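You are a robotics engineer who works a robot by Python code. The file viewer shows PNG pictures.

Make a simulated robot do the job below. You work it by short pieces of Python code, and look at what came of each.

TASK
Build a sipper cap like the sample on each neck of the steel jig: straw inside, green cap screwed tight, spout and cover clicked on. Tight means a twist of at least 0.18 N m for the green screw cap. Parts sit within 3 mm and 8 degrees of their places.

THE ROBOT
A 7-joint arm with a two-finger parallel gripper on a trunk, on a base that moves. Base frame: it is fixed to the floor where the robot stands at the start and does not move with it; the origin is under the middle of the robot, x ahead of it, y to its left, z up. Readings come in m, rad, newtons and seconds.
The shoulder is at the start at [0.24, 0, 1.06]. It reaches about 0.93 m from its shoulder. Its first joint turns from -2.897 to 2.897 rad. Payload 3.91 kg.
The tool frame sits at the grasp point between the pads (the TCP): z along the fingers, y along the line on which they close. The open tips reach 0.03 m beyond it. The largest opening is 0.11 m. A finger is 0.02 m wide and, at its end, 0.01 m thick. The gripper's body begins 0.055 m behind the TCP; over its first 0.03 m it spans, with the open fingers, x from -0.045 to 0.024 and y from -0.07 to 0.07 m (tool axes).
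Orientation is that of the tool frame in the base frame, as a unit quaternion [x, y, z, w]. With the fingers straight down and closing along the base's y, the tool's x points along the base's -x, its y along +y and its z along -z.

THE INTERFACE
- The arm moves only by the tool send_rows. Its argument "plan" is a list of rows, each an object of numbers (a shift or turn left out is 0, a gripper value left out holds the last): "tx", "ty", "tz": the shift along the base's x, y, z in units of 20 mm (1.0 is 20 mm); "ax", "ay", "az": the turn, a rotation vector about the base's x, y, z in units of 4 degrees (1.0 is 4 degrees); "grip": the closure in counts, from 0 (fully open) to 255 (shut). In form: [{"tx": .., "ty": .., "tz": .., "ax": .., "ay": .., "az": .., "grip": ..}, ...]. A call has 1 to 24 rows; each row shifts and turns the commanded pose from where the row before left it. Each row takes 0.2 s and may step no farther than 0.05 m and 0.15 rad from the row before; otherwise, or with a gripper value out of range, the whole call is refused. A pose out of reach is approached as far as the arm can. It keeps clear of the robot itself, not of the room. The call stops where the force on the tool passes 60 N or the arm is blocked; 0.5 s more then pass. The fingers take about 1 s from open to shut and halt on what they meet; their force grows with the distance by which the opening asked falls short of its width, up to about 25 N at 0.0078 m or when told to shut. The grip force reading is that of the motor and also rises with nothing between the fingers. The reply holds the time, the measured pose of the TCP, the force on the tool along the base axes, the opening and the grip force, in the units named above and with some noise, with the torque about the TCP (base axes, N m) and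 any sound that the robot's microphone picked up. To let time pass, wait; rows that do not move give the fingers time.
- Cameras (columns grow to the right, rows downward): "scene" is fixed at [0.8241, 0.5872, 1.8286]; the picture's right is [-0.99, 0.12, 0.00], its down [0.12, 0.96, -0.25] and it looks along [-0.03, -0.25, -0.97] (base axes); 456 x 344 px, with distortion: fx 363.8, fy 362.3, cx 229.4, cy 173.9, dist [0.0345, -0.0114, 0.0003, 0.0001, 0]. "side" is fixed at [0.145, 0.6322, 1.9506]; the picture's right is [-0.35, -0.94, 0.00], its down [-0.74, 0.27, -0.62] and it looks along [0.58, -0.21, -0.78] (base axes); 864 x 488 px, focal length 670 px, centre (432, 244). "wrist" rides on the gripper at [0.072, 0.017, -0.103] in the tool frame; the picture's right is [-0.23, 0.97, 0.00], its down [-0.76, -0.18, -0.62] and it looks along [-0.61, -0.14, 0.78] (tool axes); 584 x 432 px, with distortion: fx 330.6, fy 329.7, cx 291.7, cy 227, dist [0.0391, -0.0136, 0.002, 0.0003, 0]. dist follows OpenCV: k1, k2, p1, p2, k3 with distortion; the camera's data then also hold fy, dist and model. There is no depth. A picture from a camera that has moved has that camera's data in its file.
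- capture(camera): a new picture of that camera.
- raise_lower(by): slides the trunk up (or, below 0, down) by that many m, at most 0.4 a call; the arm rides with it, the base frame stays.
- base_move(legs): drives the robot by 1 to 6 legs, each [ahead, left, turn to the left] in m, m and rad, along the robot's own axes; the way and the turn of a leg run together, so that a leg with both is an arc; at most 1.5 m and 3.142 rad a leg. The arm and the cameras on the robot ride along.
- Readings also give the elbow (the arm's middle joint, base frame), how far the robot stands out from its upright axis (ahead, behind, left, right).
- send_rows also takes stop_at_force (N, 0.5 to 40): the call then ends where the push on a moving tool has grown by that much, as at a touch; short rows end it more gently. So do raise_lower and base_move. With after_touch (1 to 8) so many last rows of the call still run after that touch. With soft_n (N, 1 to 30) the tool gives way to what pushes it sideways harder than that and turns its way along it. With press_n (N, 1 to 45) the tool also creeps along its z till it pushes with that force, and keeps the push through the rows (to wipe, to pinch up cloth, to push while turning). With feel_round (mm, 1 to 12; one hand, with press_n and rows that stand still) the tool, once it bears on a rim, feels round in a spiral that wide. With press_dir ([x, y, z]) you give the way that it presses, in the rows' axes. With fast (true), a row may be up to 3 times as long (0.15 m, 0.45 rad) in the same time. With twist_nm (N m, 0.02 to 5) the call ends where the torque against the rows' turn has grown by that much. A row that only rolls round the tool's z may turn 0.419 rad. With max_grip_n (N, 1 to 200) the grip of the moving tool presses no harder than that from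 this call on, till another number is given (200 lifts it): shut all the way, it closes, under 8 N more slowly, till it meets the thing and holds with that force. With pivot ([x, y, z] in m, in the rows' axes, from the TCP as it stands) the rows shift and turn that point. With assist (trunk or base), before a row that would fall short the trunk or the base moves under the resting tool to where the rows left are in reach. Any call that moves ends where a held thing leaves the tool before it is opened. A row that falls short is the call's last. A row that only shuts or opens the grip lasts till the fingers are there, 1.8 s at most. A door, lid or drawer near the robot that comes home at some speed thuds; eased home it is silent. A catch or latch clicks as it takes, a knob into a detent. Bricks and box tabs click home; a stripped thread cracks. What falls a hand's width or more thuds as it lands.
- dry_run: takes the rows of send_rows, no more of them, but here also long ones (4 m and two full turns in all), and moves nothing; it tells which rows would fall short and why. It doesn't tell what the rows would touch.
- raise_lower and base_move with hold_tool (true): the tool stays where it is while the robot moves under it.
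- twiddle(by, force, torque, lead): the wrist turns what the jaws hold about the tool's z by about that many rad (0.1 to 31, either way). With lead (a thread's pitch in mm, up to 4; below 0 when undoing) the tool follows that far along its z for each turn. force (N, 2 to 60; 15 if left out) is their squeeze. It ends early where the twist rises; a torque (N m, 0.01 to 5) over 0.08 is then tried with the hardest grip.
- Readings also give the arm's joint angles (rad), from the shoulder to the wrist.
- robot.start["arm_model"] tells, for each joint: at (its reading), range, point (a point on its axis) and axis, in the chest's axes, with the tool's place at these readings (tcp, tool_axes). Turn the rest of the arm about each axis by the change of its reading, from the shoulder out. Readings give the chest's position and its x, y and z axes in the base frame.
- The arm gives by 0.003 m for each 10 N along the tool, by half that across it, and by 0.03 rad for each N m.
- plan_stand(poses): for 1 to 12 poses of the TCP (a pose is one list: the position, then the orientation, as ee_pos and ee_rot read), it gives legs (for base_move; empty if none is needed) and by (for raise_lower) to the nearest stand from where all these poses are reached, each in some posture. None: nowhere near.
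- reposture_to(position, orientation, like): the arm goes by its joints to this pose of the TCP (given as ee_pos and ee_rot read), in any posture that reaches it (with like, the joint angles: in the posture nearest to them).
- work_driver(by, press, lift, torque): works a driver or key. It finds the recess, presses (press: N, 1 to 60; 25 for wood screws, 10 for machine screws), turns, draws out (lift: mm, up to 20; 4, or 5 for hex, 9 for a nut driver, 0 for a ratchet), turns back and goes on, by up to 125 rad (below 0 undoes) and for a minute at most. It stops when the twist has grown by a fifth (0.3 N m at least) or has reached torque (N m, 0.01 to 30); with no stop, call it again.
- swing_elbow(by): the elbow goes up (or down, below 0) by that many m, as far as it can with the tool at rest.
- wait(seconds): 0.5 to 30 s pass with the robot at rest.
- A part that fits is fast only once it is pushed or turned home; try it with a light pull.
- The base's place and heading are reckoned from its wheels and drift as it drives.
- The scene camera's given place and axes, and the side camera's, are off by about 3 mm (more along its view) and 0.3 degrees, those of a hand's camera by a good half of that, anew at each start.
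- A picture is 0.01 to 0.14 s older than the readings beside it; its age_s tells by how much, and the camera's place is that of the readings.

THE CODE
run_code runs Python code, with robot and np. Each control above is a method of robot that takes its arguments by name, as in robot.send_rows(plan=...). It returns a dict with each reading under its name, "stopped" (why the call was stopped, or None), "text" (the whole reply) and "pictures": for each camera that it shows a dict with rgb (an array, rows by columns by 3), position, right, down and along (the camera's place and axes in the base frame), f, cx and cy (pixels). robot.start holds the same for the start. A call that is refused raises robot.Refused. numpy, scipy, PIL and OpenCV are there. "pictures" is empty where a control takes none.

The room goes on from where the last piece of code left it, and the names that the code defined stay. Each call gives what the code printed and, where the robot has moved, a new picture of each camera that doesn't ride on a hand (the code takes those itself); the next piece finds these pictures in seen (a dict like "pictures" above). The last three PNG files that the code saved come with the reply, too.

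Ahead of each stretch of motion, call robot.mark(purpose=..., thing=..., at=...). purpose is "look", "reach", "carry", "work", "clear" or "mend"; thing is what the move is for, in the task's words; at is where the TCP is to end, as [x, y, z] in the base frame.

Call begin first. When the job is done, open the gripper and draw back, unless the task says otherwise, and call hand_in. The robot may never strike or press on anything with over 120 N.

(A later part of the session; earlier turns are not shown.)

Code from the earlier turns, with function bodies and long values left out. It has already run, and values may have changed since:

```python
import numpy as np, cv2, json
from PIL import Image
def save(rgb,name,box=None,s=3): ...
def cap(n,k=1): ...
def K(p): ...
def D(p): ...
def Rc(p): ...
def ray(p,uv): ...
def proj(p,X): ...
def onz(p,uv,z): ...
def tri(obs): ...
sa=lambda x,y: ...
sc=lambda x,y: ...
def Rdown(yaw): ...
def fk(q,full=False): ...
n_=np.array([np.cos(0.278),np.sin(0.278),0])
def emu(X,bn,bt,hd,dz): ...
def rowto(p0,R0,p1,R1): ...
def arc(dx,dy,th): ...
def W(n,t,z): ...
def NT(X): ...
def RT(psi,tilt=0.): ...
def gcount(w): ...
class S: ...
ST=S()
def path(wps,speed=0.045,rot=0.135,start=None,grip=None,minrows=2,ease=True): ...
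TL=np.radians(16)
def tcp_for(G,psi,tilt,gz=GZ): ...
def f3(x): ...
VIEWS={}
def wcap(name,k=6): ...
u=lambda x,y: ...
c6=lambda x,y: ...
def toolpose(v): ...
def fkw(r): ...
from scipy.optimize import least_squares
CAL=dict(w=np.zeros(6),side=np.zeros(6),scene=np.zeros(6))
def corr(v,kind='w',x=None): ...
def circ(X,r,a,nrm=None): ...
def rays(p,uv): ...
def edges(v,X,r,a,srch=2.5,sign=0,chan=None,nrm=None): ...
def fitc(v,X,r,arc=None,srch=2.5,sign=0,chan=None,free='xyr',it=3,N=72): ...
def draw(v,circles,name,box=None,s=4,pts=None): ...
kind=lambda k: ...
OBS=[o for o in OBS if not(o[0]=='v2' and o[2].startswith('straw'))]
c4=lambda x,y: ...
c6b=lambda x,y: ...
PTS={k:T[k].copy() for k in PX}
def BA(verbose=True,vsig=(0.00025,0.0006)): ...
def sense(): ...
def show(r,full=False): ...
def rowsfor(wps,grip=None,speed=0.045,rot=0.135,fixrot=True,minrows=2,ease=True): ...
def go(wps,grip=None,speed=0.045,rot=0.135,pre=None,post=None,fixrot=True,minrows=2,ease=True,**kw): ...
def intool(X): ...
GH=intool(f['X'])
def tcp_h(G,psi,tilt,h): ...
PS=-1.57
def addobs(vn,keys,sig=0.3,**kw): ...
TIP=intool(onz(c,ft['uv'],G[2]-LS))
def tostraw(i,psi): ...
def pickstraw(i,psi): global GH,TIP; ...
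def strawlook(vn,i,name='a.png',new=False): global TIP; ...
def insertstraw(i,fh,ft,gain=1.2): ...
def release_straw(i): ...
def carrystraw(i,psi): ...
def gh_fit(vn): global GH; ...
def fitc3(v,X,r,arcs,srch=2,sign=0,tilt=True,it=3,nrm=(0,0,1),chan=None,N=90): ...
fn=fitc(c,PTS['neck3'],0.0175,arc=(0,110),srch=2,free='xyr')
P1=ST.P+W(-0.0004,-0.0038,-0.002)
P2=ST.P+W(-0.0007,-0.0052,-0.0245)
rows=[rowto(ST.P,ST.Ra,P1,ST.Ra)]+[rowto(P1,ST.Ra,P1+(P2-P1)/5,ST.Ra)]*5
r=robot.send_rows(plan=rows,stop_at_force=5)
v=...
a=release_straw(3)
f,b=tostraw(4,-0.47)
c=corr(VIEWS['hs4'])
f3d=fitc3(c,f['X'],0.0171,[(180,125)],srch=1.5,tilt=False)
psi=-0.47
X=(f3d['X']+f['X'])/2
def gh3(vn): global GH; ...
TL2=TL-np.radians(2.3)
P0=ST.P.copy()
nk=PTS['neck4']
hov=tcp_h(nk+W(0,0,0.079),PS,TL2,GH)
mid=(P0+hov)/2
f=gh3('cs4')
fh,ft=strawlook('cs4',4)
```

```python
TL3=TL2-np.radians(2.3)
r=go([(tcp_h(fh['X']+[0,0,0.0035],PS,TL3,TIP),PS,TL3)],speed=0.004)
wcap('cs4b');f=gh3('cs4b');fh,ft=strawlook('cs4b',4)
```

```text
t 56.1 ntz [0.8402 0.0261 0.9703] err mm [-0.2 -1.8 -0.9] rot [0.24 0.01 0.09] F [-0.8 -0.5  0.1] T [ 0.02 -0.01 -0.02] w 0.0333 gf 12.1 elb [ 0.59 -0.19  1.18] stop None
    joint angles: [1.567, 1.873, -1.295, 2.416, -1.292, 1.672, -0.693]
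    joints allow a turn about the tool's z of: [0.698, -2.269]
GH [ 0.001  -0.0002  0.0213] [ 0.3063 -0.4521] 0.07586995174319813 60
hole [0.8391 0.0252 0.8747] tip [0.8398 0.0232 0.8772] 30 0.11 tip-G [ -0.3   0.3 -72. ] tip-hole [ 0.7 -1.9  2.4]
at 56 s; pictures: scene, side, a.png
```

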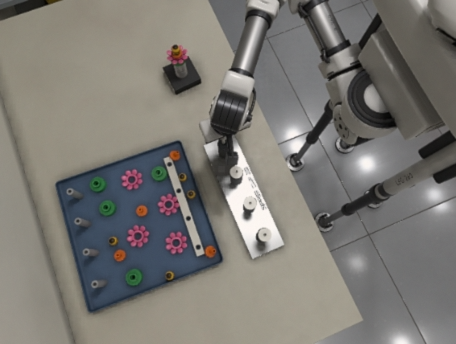

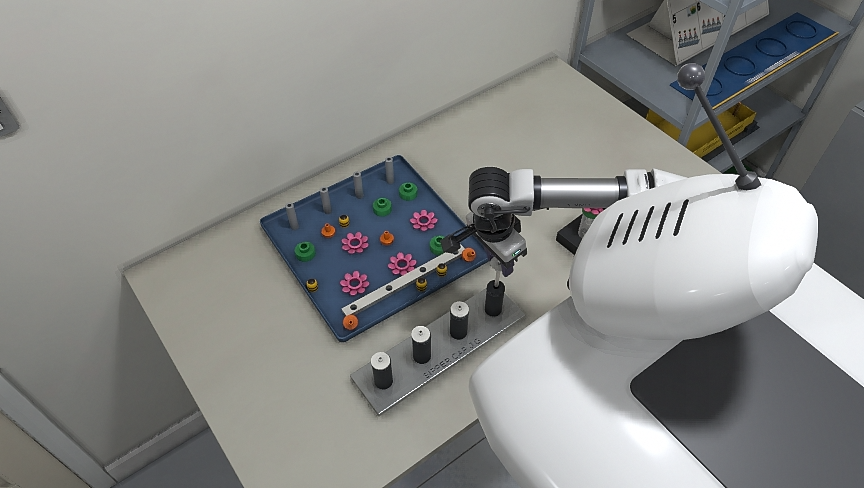

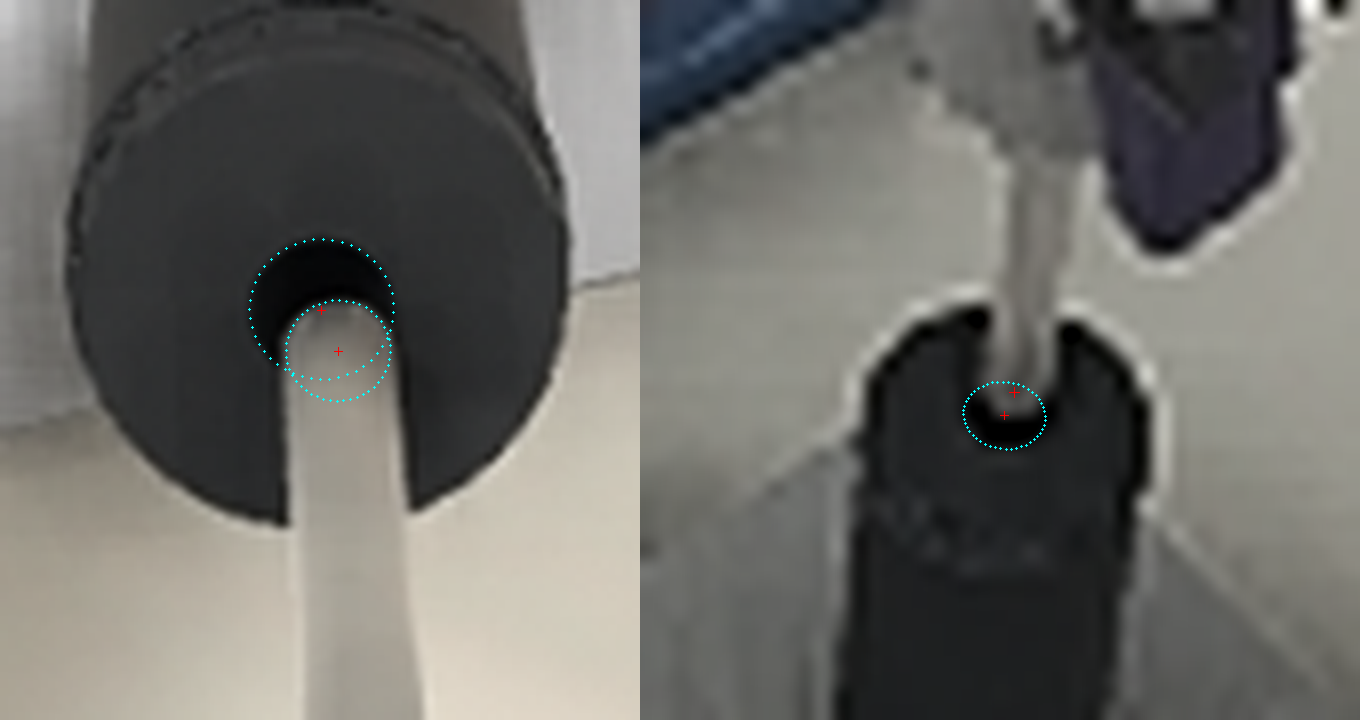

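```python
d=fh['X']-ft['X'];d[2]=0
P1=ST.P+d*1.05;P2=P1.copy();G=ST.P+ST.Ra.apply(GH);P2[2]+=fh['X'][2]+0.0125-G[2]
rows=[rowto(ST.P,ST.Ra,P1,ST.Ra),{'tz':-0.1}];pp=P1-[0,0,0.002]
rows+=[rowto(pp,ST.Ra,pp+(P2-pp)/12,ST.Ra)]*12
r=robot.send_rows(plan=rows,stop_at_force=3.5);ST.p=P2;show(r)
wcap('is4');f=gh3('is4');print(NT(f['X']))
draw(corr(VIEWS['is4']),[(f['X'],0.0171,f['nrm'])],'a.png',(200,70,400,230),5)
```

```text
t 59.3 ntz [0.8378 0.0287 0.9083] err mm [-1.7  0.6 -0.1] rot [ 0.05 -0.   -0.05] F [-0.2 -0.5  0.2] T [-0.05 -0.01  0.01] w 0.0333 gf 12.1 elb [ 0.6  -0.2   1.15] stop None
    joint angles: [1.532, 1.819, -1.482, 2.471, -1.463, 1.592, -0.63]
    joints allow a turn about the tool's z of: [2.618, -2.269]
GH [ 0.0011 -0.0001  0.0212] [0.0715 0.1457] 0.10722417914035172 53
[0.8377 0.0257 0.8873]
at 59 s; pictures: scene, side, a.png
```

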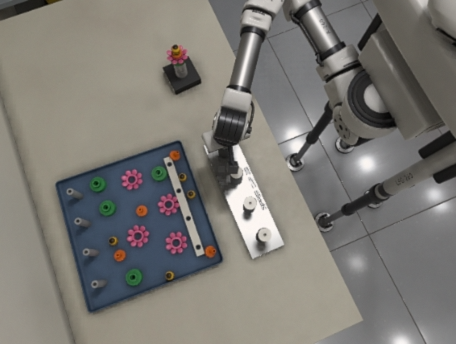

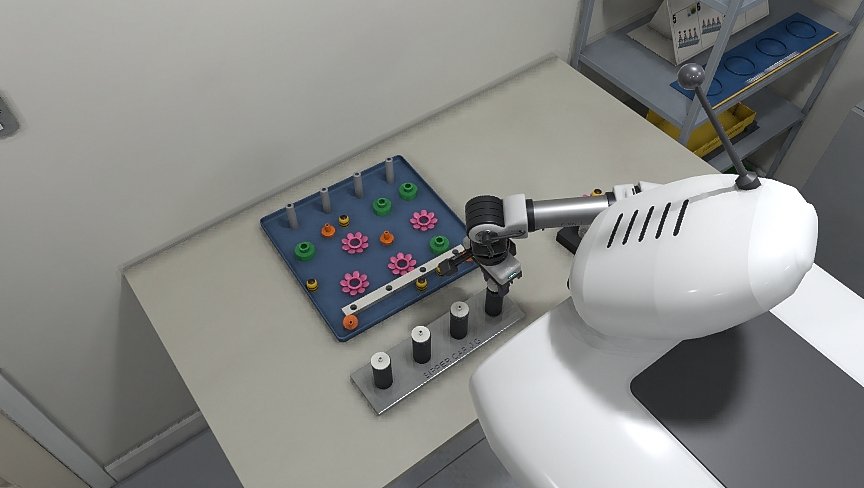

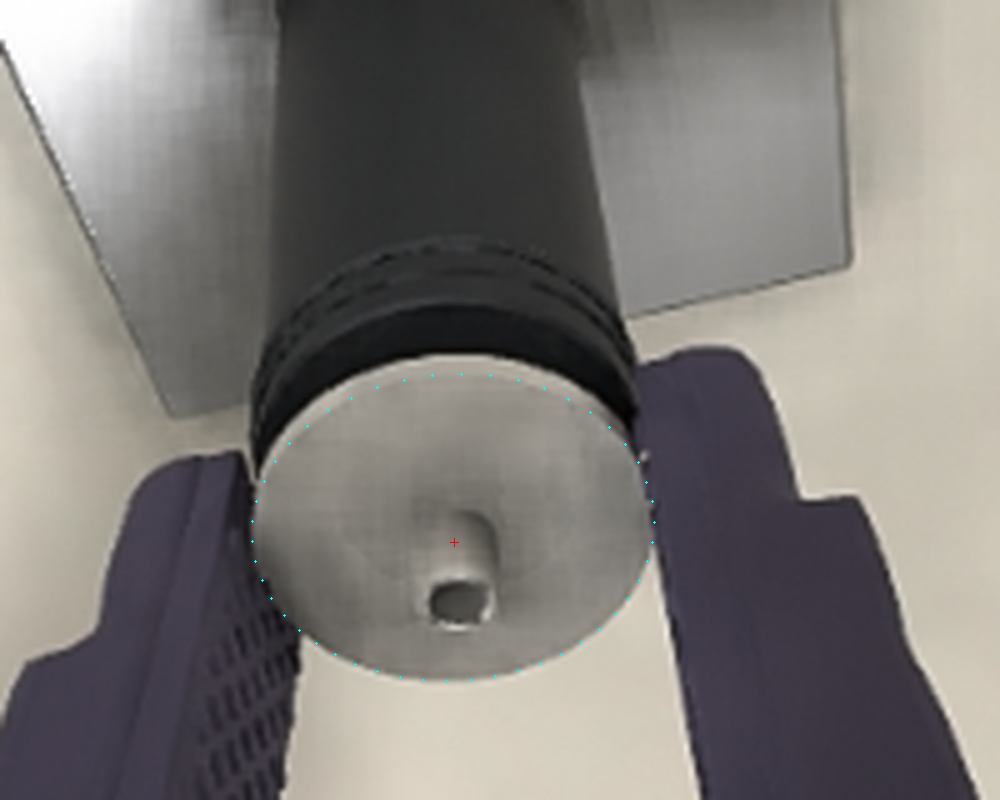

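```python
BA(False,vsig=(0.0008,0.002));print(CAL['w']*1000);print({k:NT(PTS[k]).round(4).tolist() for k in PTS})
ims=[]
for vn,box in(('hs2',(0,0,290,200)),('hs3',(0,0,290,200)),('hs4',(200,0,584,200))):
    c=corr(VIEWS[vn]);draw(c,[(PTS[k],0.007) for k in('g2','g3')],{'hs2':'a.png','hs3':'b.png','hs4':'c.png'}[vn],box,4)
```

```text
[ 0.2377  0.2726  1.2883 -1.6507 -0.1816 -1.744 ]
{'neck1': [0.8366, 0.2948, 0.875], 'neck2': [0.8375, 0.2048, 0.875], 'neck3': [0.8384, 0.1147, 0.875], 'neck4': [0.8393, 0.0247, 0.875], 'straw1': [1.2818, 0.2429, 0.8608], 'straw2': [1.2789, 0.1575, 0.8608], 'straw3': [1.2759, 0.0723, 0.8608], 'straw4': [1.2718, -0.0123, 0.8608], 'g1': [1.1987, 0.2611, 0.8138], 'g2': [1.2083, 0.0525, 0.8138], 'g3': [1.2123, -0.0234, 0.8138], 'g4': [1.039, 0.013, 0.8138], 'f1': [1.0637, 0.218, 0.7953], 'f2': [1.1556, 0.1597, 0.7953], 'f3': [1.0461, 0.1085, 0.7953], 'f4': [1.1192, -0.0013, 0.7953], 'o1': [1.2185, 0.1906, 0.8155], 'o2': [1.1224, 0.0968, 0.8155], 'o3': [0.9736, 0.2812, 0.8151], 'o4': [0.966, -0.0208, 0.817], 'h1': [1.0116, 0.2526, 0.7967], 'h2': [1.0084, 0.1676, 0.7967], 'h3': [1.0053, 0.0827, 0.7967], 'h4': [1.0024, -0.0025, 0.7967]}
at 59 s; pictures: a.png, b.png, c.png
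```

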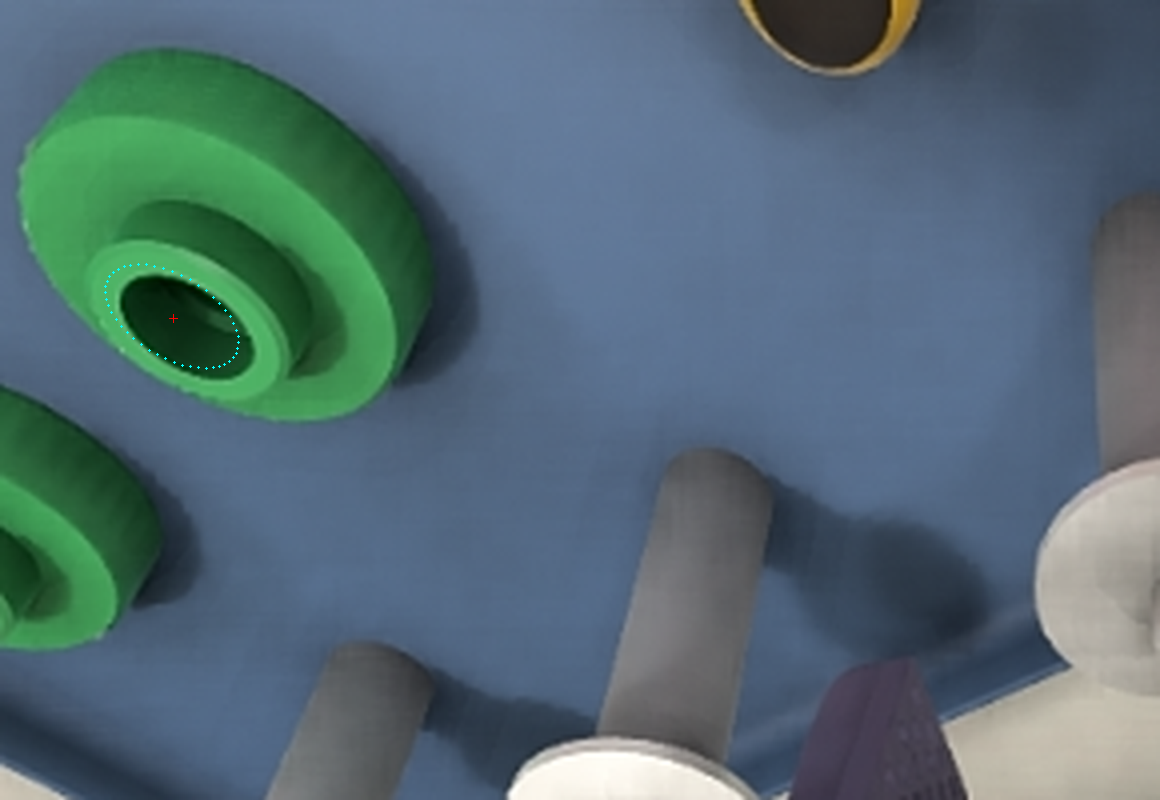

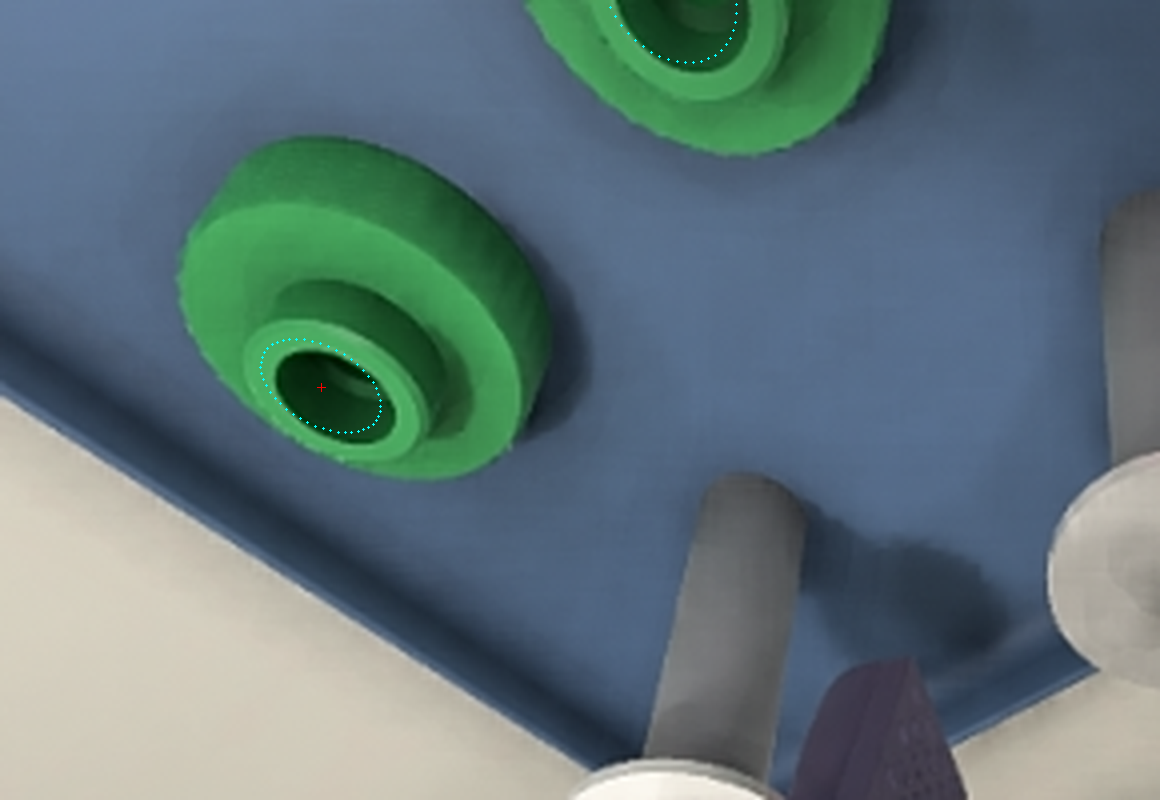

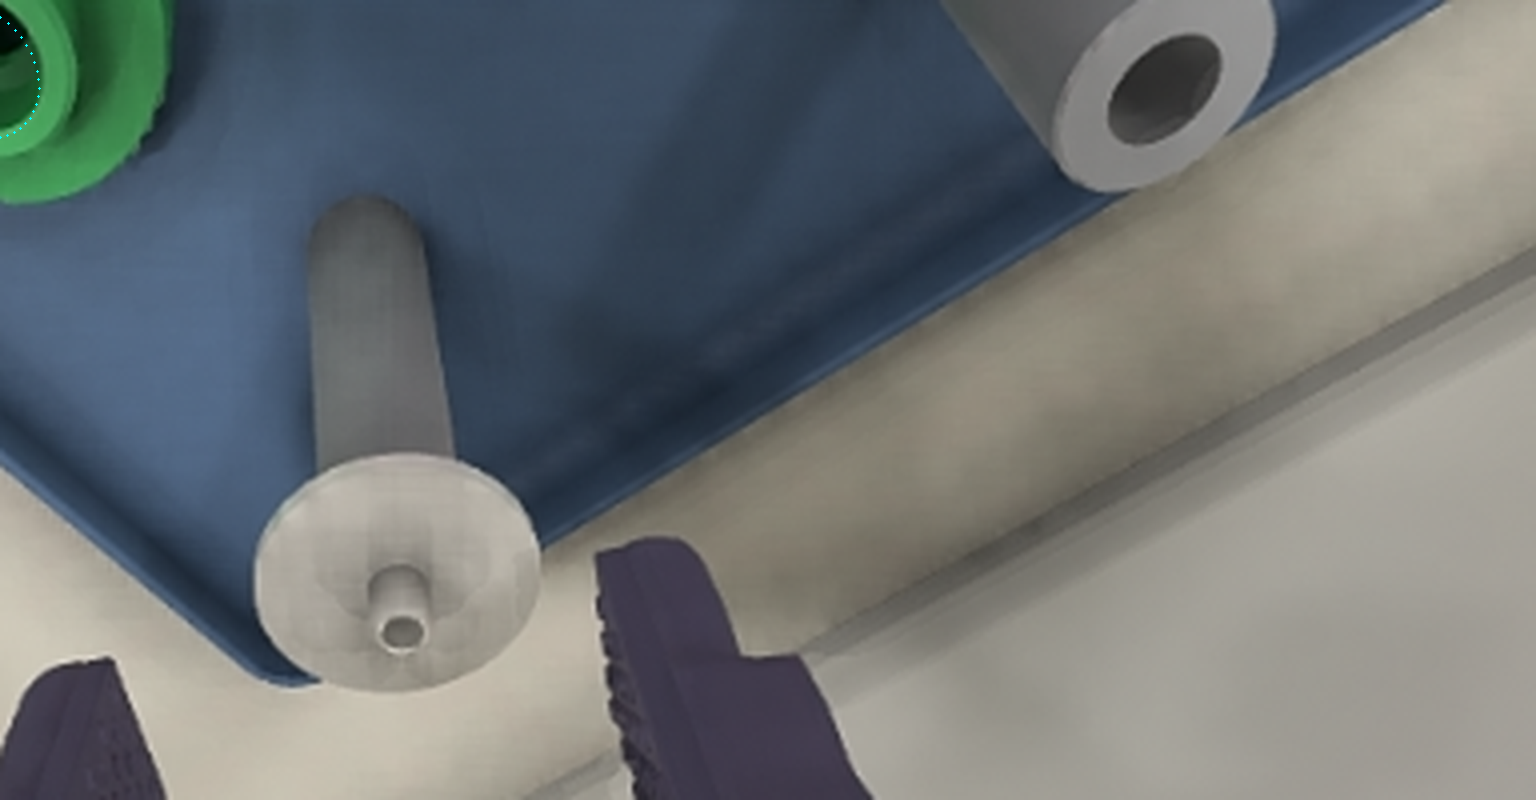

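```python
def fitmodel(v,X,M,nrm=(0,0,1),tilt=False,freez=True,shape=(),srch=3,it=4,N=90,mask=None,zprior=None):
    """M: list of dict(dz,r,arcs,sign,chan); shape: list of (indices,key) freed together"""
    X=np.array(X,float);nrm=np.array(nrm,float);M=[dict(m) for m in M]
    for i in range(it):
        d=v['position']-X;e1=n_-nrm*(n_@nrm);e1/=np.linalg.norm(e1);a0=np.arctan2(d@np.cross(nrm,e1),d@e1);DD=[];EE=[]
        for m in M:
            a=np.concatenate([a0+np.radians(c+np.linspace(-h,h,max(5,int(N*h/180)))) for c,h in m['arcs']])
            E=edges(v,X+nrm*m['dz'],m['r'],a,[srch,max(1.5,srch/2),1.2,1.2,1.2][i],m.get('sign',0),m.get('chan'),nrm)
            if mask is not None and len(E): E=E[mask[np.clip(E[:,1].round().astype(int),0,mask.shape[0]-1),np.clip(E[:,0].round().astype(int),0,mask.shape[1]-1)]]
            EE.append(E);DD.append(rays(v,E) if len(E) else np.zeros((0,3)))
        if sum(len(e) for e in EE)<8: return None
        sc_=v['f']/np.linalg.norm(d)
        def un(x):
            C=np.r_[x[:2],x[2] if freez else X[2]];m=np.array([x[3],x[4],1.]) if tilt else nrm
            MM=[dict(q) for q in M]
            for (ids,key),val in zip(shape,x[5:]):
                for j in ids: MM[j][key]=val
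            return C,m/np.linalg.norm(m),MM
        def res(x):
            C,m,MM=un(x);out=[]
            for q,dd in zip(MM,DD):
                Cq=C+m*q['dz'];Pp=v['position']+dd*(((Cq-v['position'])@m)/(dd@m))[:,None];out.append((np.linalg.norm(Pp-Cq,axis=1)-q['r'])*sc_)
            return np.concatenate(out+[(x-x0)*1e-2])
        x0=np.r_[X,nrm[:2]/nrm[2],[M[ids[0]][key] for ids,key in shape]]
        o=least_squares(res,x0,loss='cauchy',f_scale=0.6 if i==0 else 0.3,x_scale=1e-3);X,nrm,M=un(o.x)
    rr=o.fun[:-len(x0)]
    return dict(X=X,nrm=nrm,M=M,rms=float(np.median(np.abs(rr))),n=len(rr),inl=int((np.abs(rr)<0.5).sum()),ns=[len(e) for e in EE],uv=proj(v,X)[0],shape=o.x[5:])
def mc(f): return [(f['X']+f['nrm']*m['dz'],m['r'],f['nrm']) for m in f['M']]
def around(v,X,h=60): q=proj(v,X)[0];return (q[0]-h,q[1]-h,q[0]+h,q[1]+h)
CAPM=[dict(dz=0,r=0.007,arcs=[(0,180)]),dict(dz=0,r=0.0105,arcs=[(0,70)]),dict(dz=-0.009,r=0.0105,arcs=[(0,50)]),dict(dz=-0.009,r=0.022,arcs=[(0,130)]),dict(dz=-0.026,r=0.022,arcs=[(0,70)])]
ims=[];s=4
for vn,k,uv in(('hs2','g2',u(188,327)),('hs3','g3',u(336,397))):
    c=corr(VIEWS[vn]);f=fitmodel(c,onz(c,uv,0.813),CAPM,freez=False,srch=3,shape=[([0],'r'),([1,2],'r'),([2,3],'dz'),([3,4],'r'),([4],'dz')])
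    print(NT(f['X']),f['shape'],f['rms'],f['ns']);ims.append(draw(c,mc(f),None,around(c,f['X']-[0,0,.01],62),6)[:740,:740])
    OBS.append((vn,'w',k,tuple(f['uv']),0.3))
Image.fromarray(np.hstack(ims)).save('a.png')
BA(False,vsig=(0.0008,0.002));print({k:NT(PTS[k]).round(4).tolist() for k in PTS if k[0]=='g'})
```

```text
[1.2102 0.0519 0.813 ] [ 0.0072  0.0117 -0.0101  0.0216 -0.0283] 0.10287968133959952 [90, 33, 25, 36, 34]
[ 1.2144 -0.0243  0.813 ] [ 0.0072  0.0114 -0.0106  0.0211 -0.029 ] 0.1576236970537981 [90, 35, 25, 62, 30]
{'g1': [1.1996, 0.2609, 0.8125], 'g2': [1.2091, 0.0523, 0.8125], 'g3': [1.2136, -0.0244, 0.8125], 'g4': [1.0396, 0.0124, 0.8125]}
at 59 s; pictures: a.png
```

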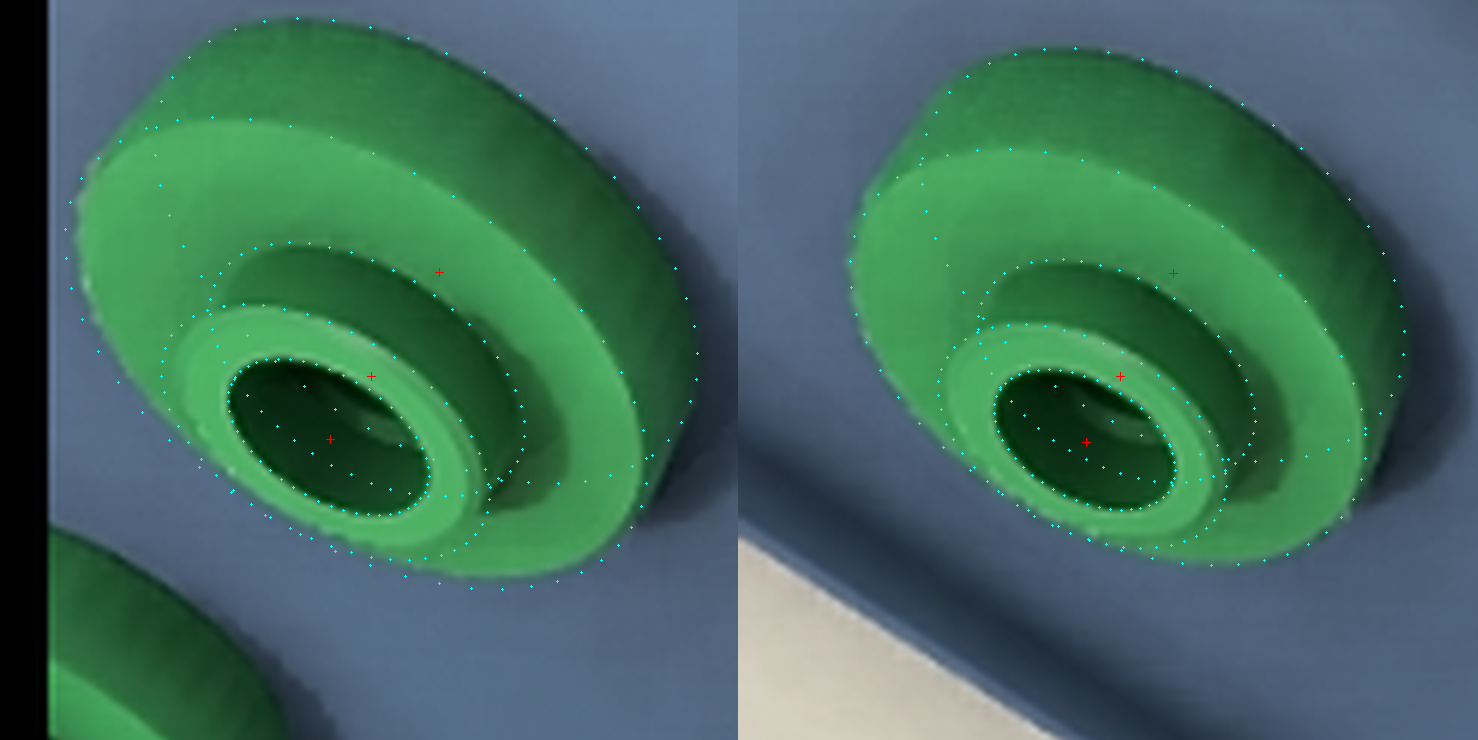

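```python
robot.mark(purpose='clear',thing='straw',at=f3(ST.P+[0,0,0.022]))
r=robot.send_rows(plan=[{'grip':gcount(0.06)}]);show(r)
v=wcap('rs4');a=draw(corr(v),[(PTS['neck4']+[0,0,0.002],0.017)],None,(200,50,400,230),4)
CAPM=[dict(dz=0,r=0.0072,arcs=[(0,180)]),dict(dz=-0.011,r=0.0105,arcs=[(0,50)]),dict(dz=-0.011,r=0.021,arcs=[(0,130)]),dict(dz=-0.0295,r=0.021,arcs=[(0,60)])]
def topart(k,psi,thing,zt,grip=None,up=0.025,zmid=0.94,fast=False,hz=0.042):
    X=PTS[k];P0=ST.P.copy();hov=X+[0,0,hz]
    robot.mark(purpose='reach',thing=thing,at=f3([X[0],X[1],zt]))
    mid=P0*0.45+hov*0.55;mid[2]=max(zmid,P0[2]+up)
    dps=psi-ST.psi;pre=hov+[0,0,0.03]+(P0-hov)*[0.05,0.05,0]
    kw=dict(fast=True,rot=0.33) if fast else {}
    return go([(P0+[0,0,up],ST.psi,ST.tilt),(mid,ST.psi+dps*0.6,ST.tilt*0.3),(pre,ST.psi+dps*0.97,0.),(hov,psi,0.)],grip=grip,**kw)
r=topart('g4',-0.05,'green cap',0.817)
v=wcap('hg4');c=corr(v)
f=fitmodel(c,PTS['g4'],CAPM,freez=False,srch=5,shape=[([0],'r'),([1],'r'),([1,2],'dz'),([2,3],'r'),([3],'dz')]);print(NT(f['X']),f['shape'],f['rms'],f['ns'])
b=draw(c,mc(f),None,(200,50,400,230),4)
Image.fromarray(np.hstack([a,b])).save('a.png');save(v['rgb'],'b.png',None,2)
```

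```text
t 60.1 ntz [0.8379 0.0289 0.9083] err mm [-1.7  0.8 -0.1] rot [ 0.05 -0.01 -0.02] F [-0.4 -0.7  0.2] T [ 0.01 -0.04 -0.04] w 0.0602 gf 0.1 elb [ 0.6  -0.2   1.15] stop None
    mean force: [0.26, -0.38, 0.28]
    joint angles: [1.532, 1.819, -1.482, 2.471, -1.463, 1.592, -0.63]
    joints allow a turn about the tool's z of: [2.618, -2.269]
t 63.4 ntz [1.0407 0.0146 0.8546] err mm [1.1 2.2 0.1] rot [-0.16  0.42 -0.09] F [ 0.6 -0.6 -0.2] T [-0.01  0.02 -0.02] w 0.0602 gf 0.1 elb [ 0.73 -0.17  1.06] stop None
    joint angles: [1.152, 1.585, -1.583, 1.768, -1.555, 1.562, -2.471]
    joints allow a turn about the tool's z of: [5.411, -0.524]
[1.0382 0.0139 0.8125] [ 0.0072  0.0074 -0.0104  0.021  -0.0291] 0.1629447824585638 [90, 19, 62, 22]
at 63 s; pictures: scene, side, a.png, b.png
```

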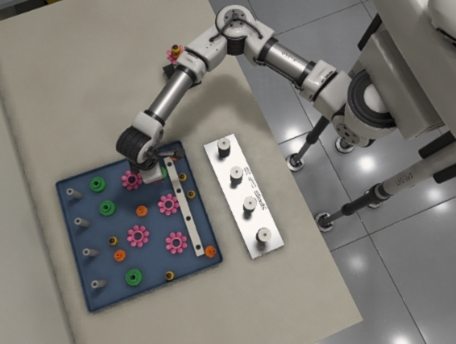

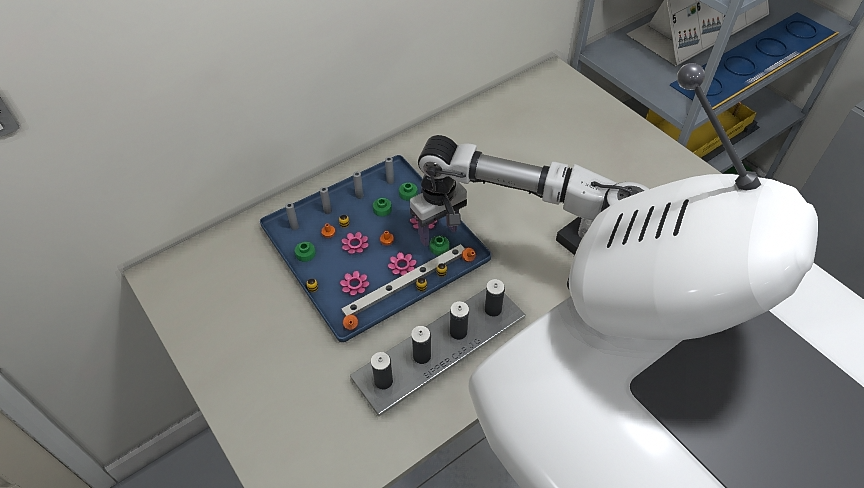

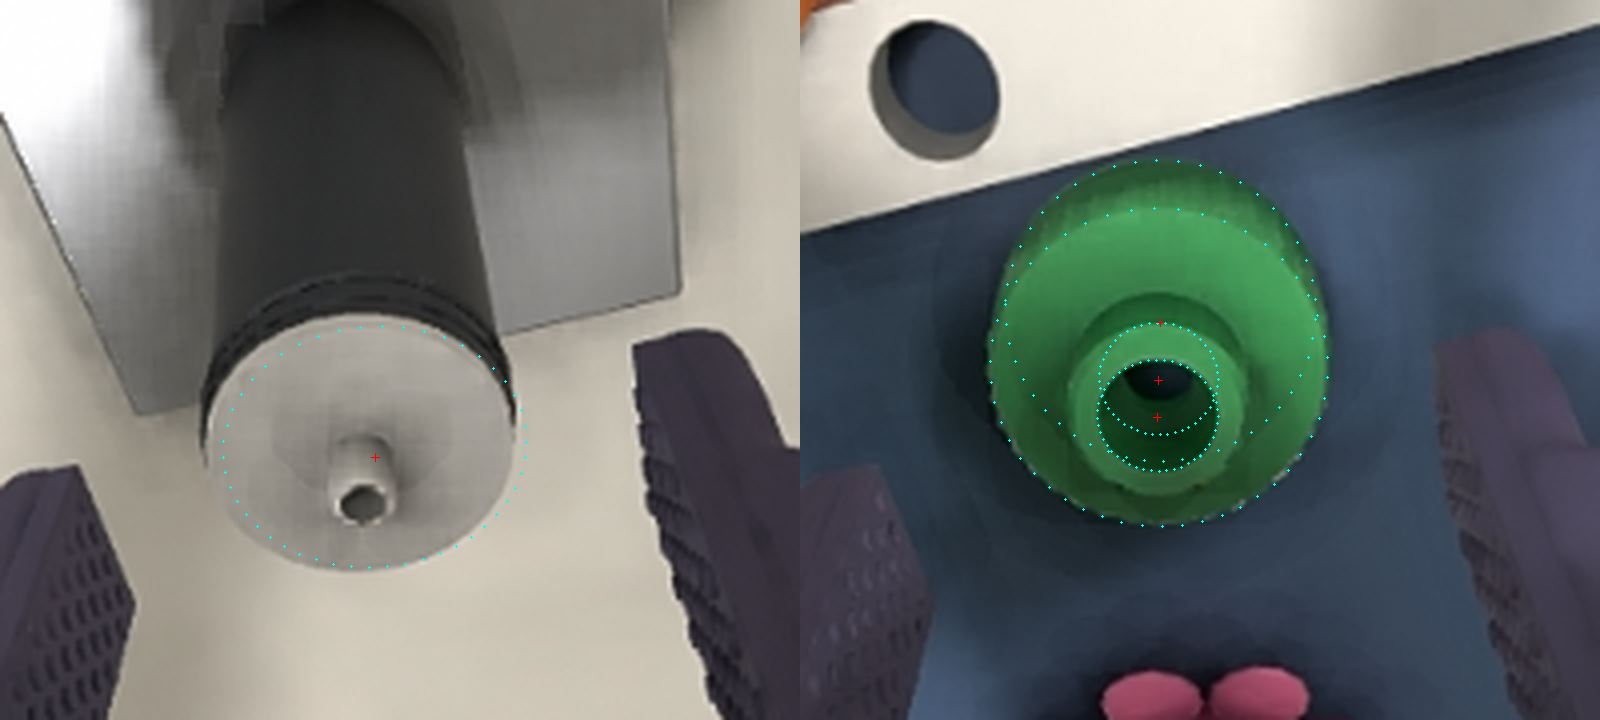

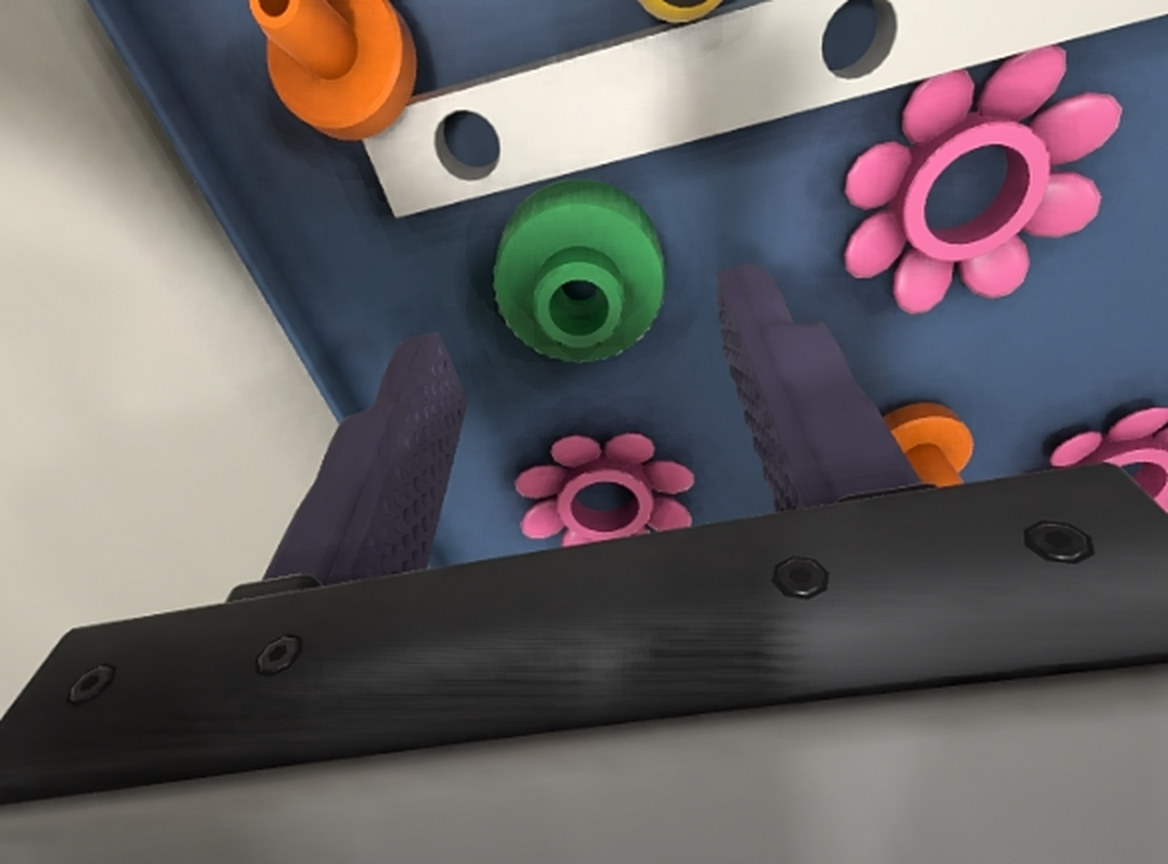

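```python
CAPM=[dict(dz=0,r=0.0072,arcs=[(0,180)]),dict(dz=-0.0104,r=0.021,arcs=[(0,150)]),dict(dz=-0.0291,r=0.021,arcs=[(0,60)])]
f=fitmodel(c,f['X'],CAPM,srch=2);print(NT(f['X']),f['rms'],f['ns'])
OBS.append(('hg4','w','g4',tuple(f['uv']),0.3));addobs('hg4',['h4','f3','f4'],srch=4)
def grab(X,psi,dz,force,tilt=0.):
    return go([(np.asarray(X)+[0,0,dz],psi,tilt)],speed=0.014,post=[{'tz':0},{'grip':255}],max_grip_n=force)
r=grab(f['X'],-0.05,0.0055,20)
v=wcap('gg4');c=corr(v)
CAPH=[dict(dz=0,r=0.0072,arcs=[(0,180)]),dict(dz=-0.0104,r=0.021,arcs=[(0,60),(180,40)]),dict(dz=-0.0291,r=0.021,arcs=[(0,55)])]
fi=fitmodel(c,ST.P+ST.Ra.apply([0,0,0.0055]),CAPH,srch=5,tilt=True);print(intool(fi['X']),np.degrees(ST.Ra.inv().apply(fi['nrm'])),fi['rms'],fi['ns'])
draw(c,mc(fi),'a.png',(200,90,400,280),5)
```

```text
[1.0384 0.0138 0.8122] 0.17120037942635596 [90, 74, 22]
hg4 h4 [ 1.0007 -0.0016  0.7964] [-1.7  1.2  0. ] r 0.0074 0.11 72
hg4 f3 [1.0447 0.1093 0.7949] [-1.5  0.9  0. ] r 0.0114 0.08 72
hg4 f4 [ 1.118  -0.0006  0.7949] [-1.3  0.9  0. ] r 0.0114 0.01 72
t 65.7 ntz [1.0399 0.0114 0.8169] err mm [ 1.6 -2.4 -0.8] rot [-0.15 -0.21 -0.04] F [ 0.5 -0.  -0.4] T [0.   0.04 0.  ] w 0.0415 gf 19.7 elb [ 0.72 -0.17  1.04] stop None
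    mean force: [-0.03, -0.27, 0.03]
    joint angles: [1.164, 1.541, -1.642, 1.78, -1.62, 1.504, -2.471]
    joints allow a turn about the tool's z of: [5.585, -0.524]
[-0.0002 -0.0002  0.0043] [ -1.6514   0.2418 -57.2715] 0.1896564938538619 [90, 40, 19]
at 66 s; pictures: scene, side, a.png
```

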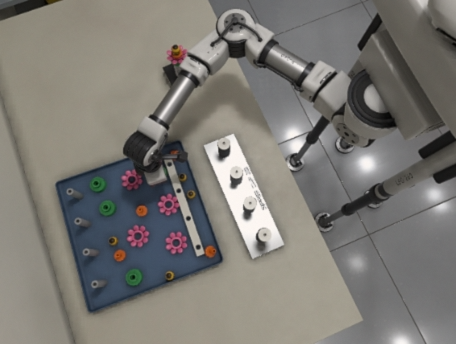

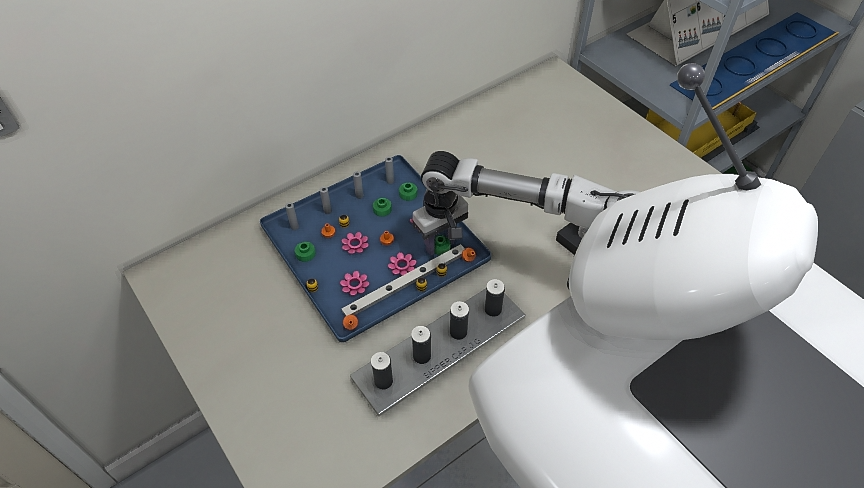

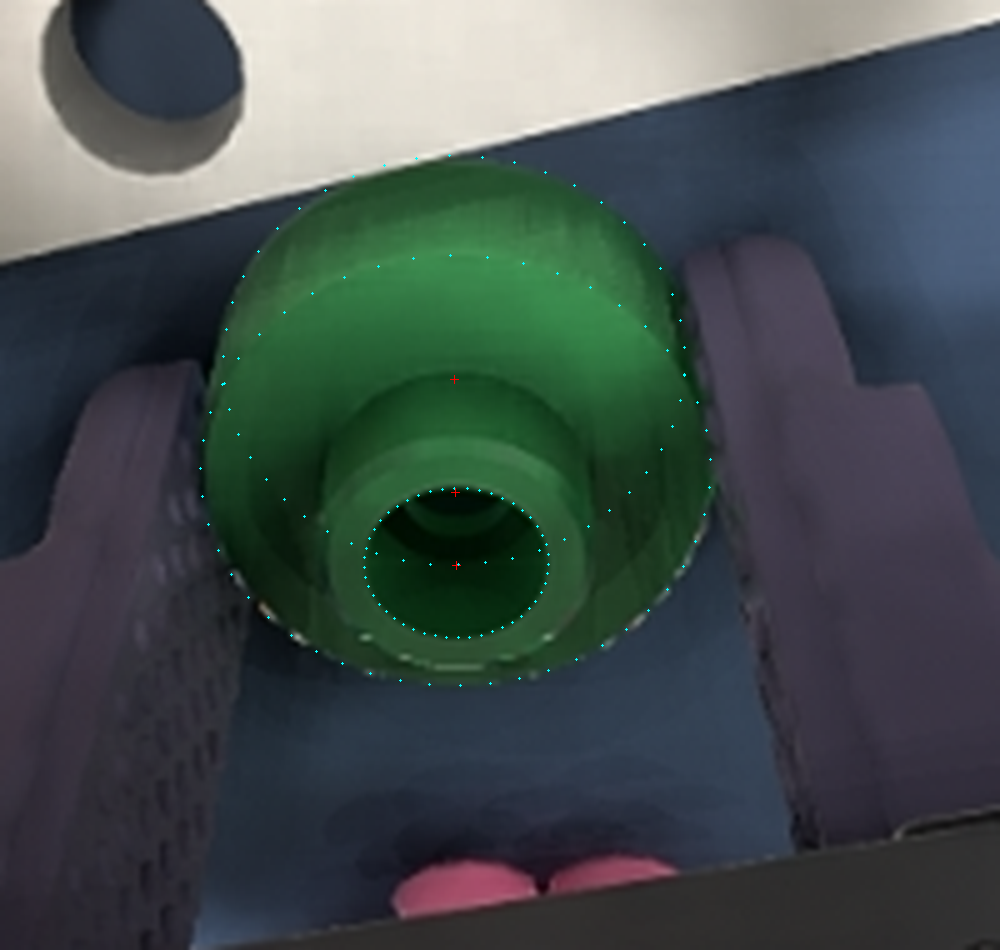

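```python
fi=fitmodel(c,fi['X'],CAPH,srch=2);HC=intool(fi['X']);print(HC)
def dry(seq):
    p=ST.P;R=ST.Ra;rows=[]
    for X,psi,tl in seq:
        rows.append(rowto(p,R,np.asarray(X),RT(psi,tl)));p=np.asarray(X);R=RT(psi,tl)
    print(robot.dry_run(plan=rows)['text'])
nk=PTS['neck4']
for ps in(0.45,0.6):
    dry([(ST.P+[0,0,0.1],0,0),(nk+[0,0,0.05],ps,0),(nk+[0,0,0.02],ps,0)]+[(nk+[0,0,0.02],ps-0.5*k,0) for k in range(1,13)])
```

```text
[-0.0004 -0.0002  0.0047]
would fall short: row 15 (row 15: the arm would meet the robot's body; short by 0.0 m and 0.14 rad; another posture of the arm reaches the last pose; with assist the robot looks for a place from which the rows are in reach)
every row is in reach
at 66 s; pictures: scene, side
```

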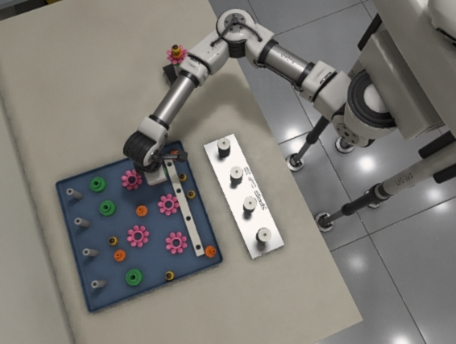

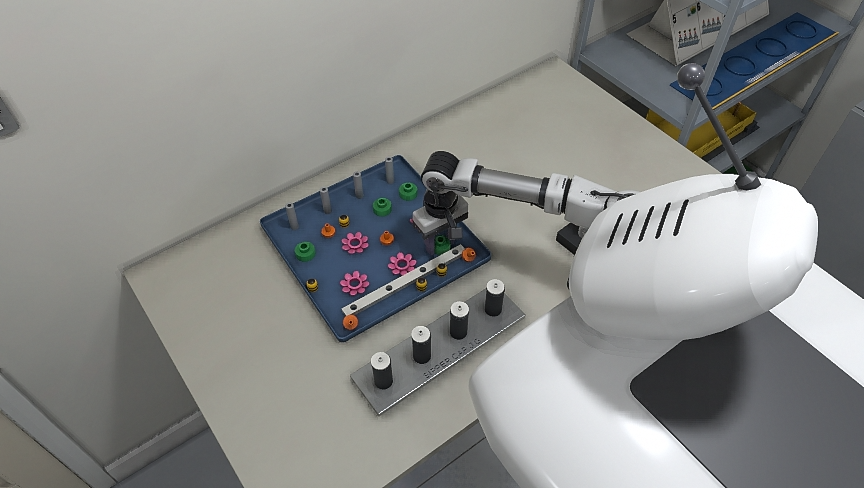

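```python
def carry(i,psi,thing,h,dz,zend,up=0.05,zmid=0.945,tilt=0.,**kw):
    """bring the held point h (tool axes) to dz above neck i"""
    nk=PTS['neck%d'%i];P0=ST.P.copy();hov=tcp_h(nk+[0,0,dz],psi,tilt,h)
    robot.mark(purpose='carry',thing=thing,at=f3([hov[0],hov[1],zend]))
    zm=max(zmid,hov[2]+0.015);mid=P0*0.5+hov*0.5;mid[2]=zm-0.008;dps=psi-ST.psi
    u_=(P0-hov)*[1,1,0];pre=hov+u_/np.linalg.norm(u_)*0.02;pre[2]=zm-0.003
    return go([(P0+[0,0,0.02],ST.psi,ST.tilt),(P0*0.92+hov*0.08+[0,0,up-0.08*(hov[2]-P0[2])],ST.psi+dps*0.1,ST.tilt*0.85+tilt*0.15),(mid,ST.psi+dps*0.55,ST.tilt*0.4+tilt*0.6),(pre,ST.psi+dps*0.97,tilt),(hov,psi,tilt)],speed=0.04,**kw)
r=carry(4,0.45,'green cap',HC+[0,0,0.0291],0.012,0.90)
v=wcap('cg4');c=corr(v);nk=PTS['neck4']
fi=fitmodel(c,ST.P+ST.Ra.apply(HC),CAPH,srch=2);print(intool(fi['X']),fi['rms'])
draw(c,mc(fi)+[(nk,0.0175),(nk-[0,0,0.084],0.0175)],'a.png',(200,0,400,250),5)
```

```text
t 67.8 ntz [0.838  0.0262 0.9232] err mm [-0.8  1.6  2.6] rot [0.22 0.08 0.09] F [-0.3  0.5  0. ] T [-0.03 -0.02  0.  ] w 0.0415 gf 20.0 elb [ 0.57 -0.21  1.08] stop None
    joint angles: [1.614, 1.606, -1.363, 2.419, -1.388, 1.679, -2.77]
    joints allow a turn about the tool's z of: [3.316, -0.175]
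[-0.0003 -0.0002  0.0045] 0.16562100250922968
at 68 s; pictures: scene, side, a.png
```

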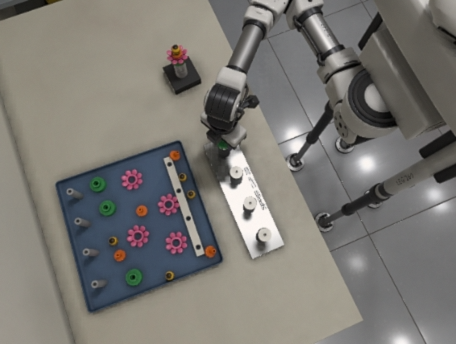

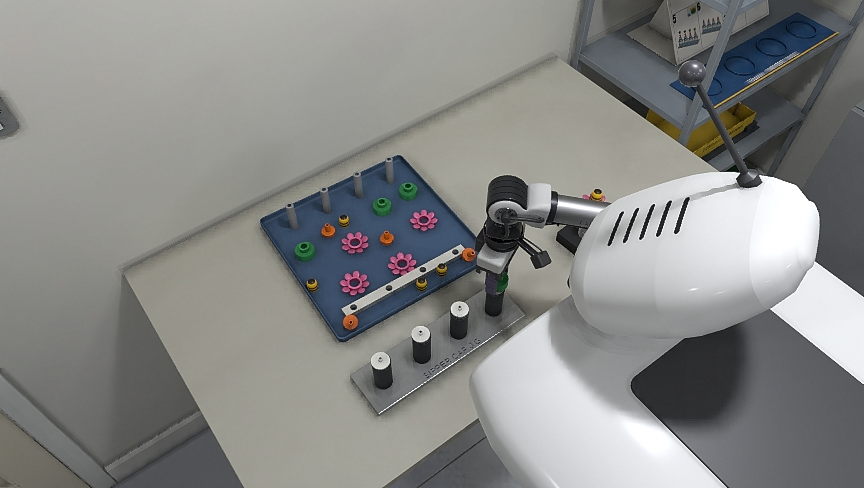

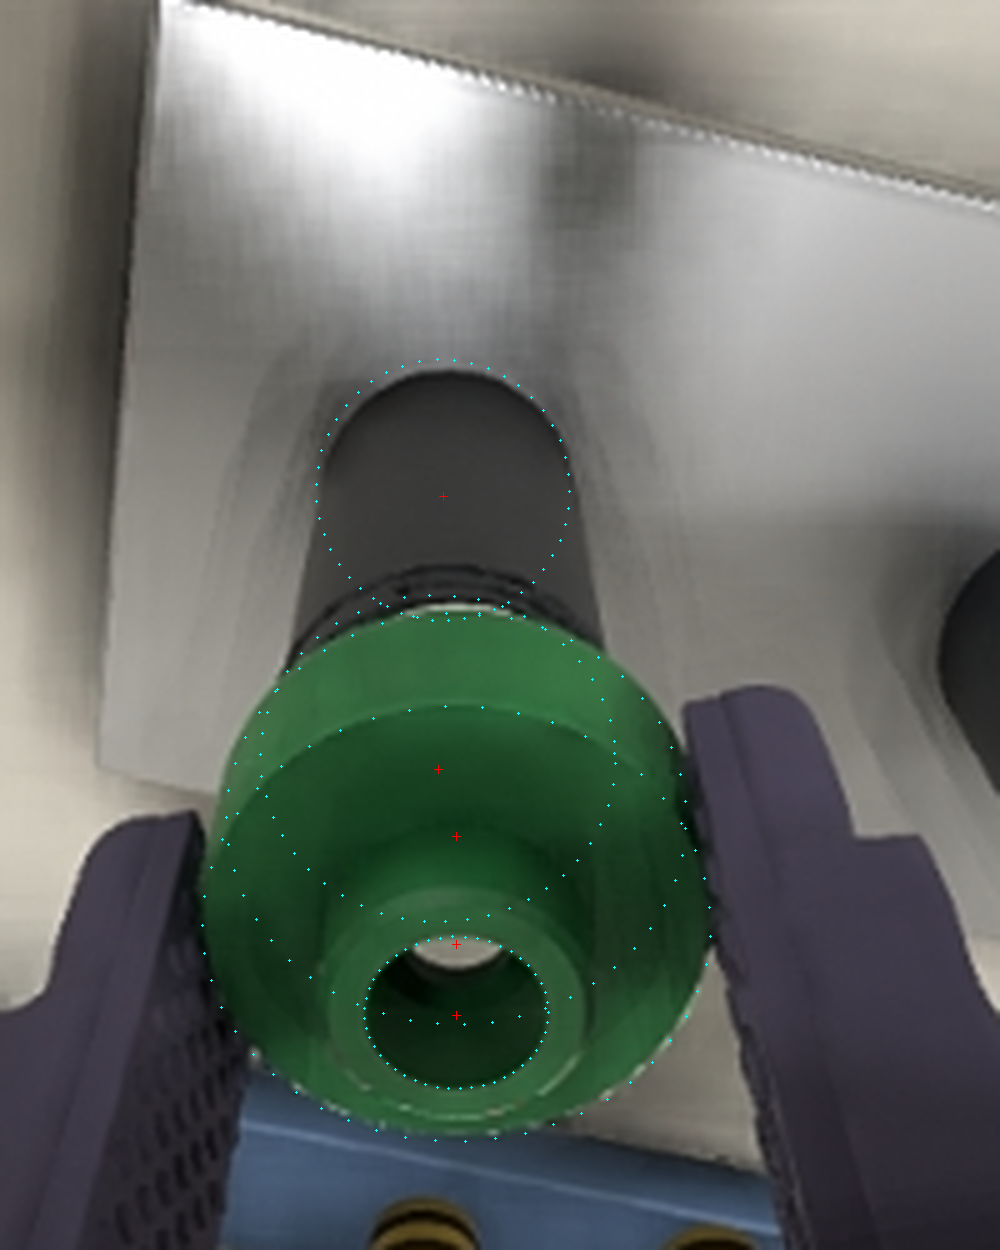

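```python
NKM=[dict(dz=0,r=0.0051,arcs=[(0,80)],sign=1),dict(dz=-0.084,r=0.0172,arcs=[(0,75)],sign=1),dict(dz=-0.009,r=0.0182,arcs=[(0,70)],sign=1),dict(dz=0,r=0.0175,arcs=[(150,25),(-150,25)])]
ims=[]
for vn,i in(('cs2',2),('cs3',3),('cs4',4),('cs4b',4),('v6',1)):
    cc=corr(VIEWS[vn]);f=fitmodel(cc,PTS['neck%d'%i],NKM,freez=False,srch=3,shape=[([2],'dz'),([3],'r')]);print(vn,NT(f['X']),f['shape'],f['rms'],f['ns'])
    q=proj(cc,f['X'])[0];ims.append(draw(cc,mc(f),None,(int(q[0])-40,0,int(q[0])+40,130),4))
Image.fromarray(np.hstack(ims)).save('a.png')
save(VIEWS['rs4']['rgb']**0.7*5.5,'b.png',(235,90,345,190),10)
```

```text
cs2 [0.8375 0.2048 0.8749] [-0.0078  0.0173] 0.07932138220133339 [40, 8, 24, 18]
cs3 [0.8379 0.1142 0.8749] [-0.0072  0.0173] 0.07827995464922471 [40, 5, 27, 13]
cs4 [0.8401 0.0248 0.8749] [-0.0074  0.0173] 0.07111330983827166 [40, 8, 30, 20]
cs4b [0.8392 0.0252 0.8749] [-0.0068  0.0172] 0.15737648866092807 [40, 27, 33, 20]
v6 [0.8362 0.2944 0.8749] [-0.007   0.0172] 0.15878031805360415 [40, 6, 31, 19]
at 68 s; pictures: a.png, b.png
```

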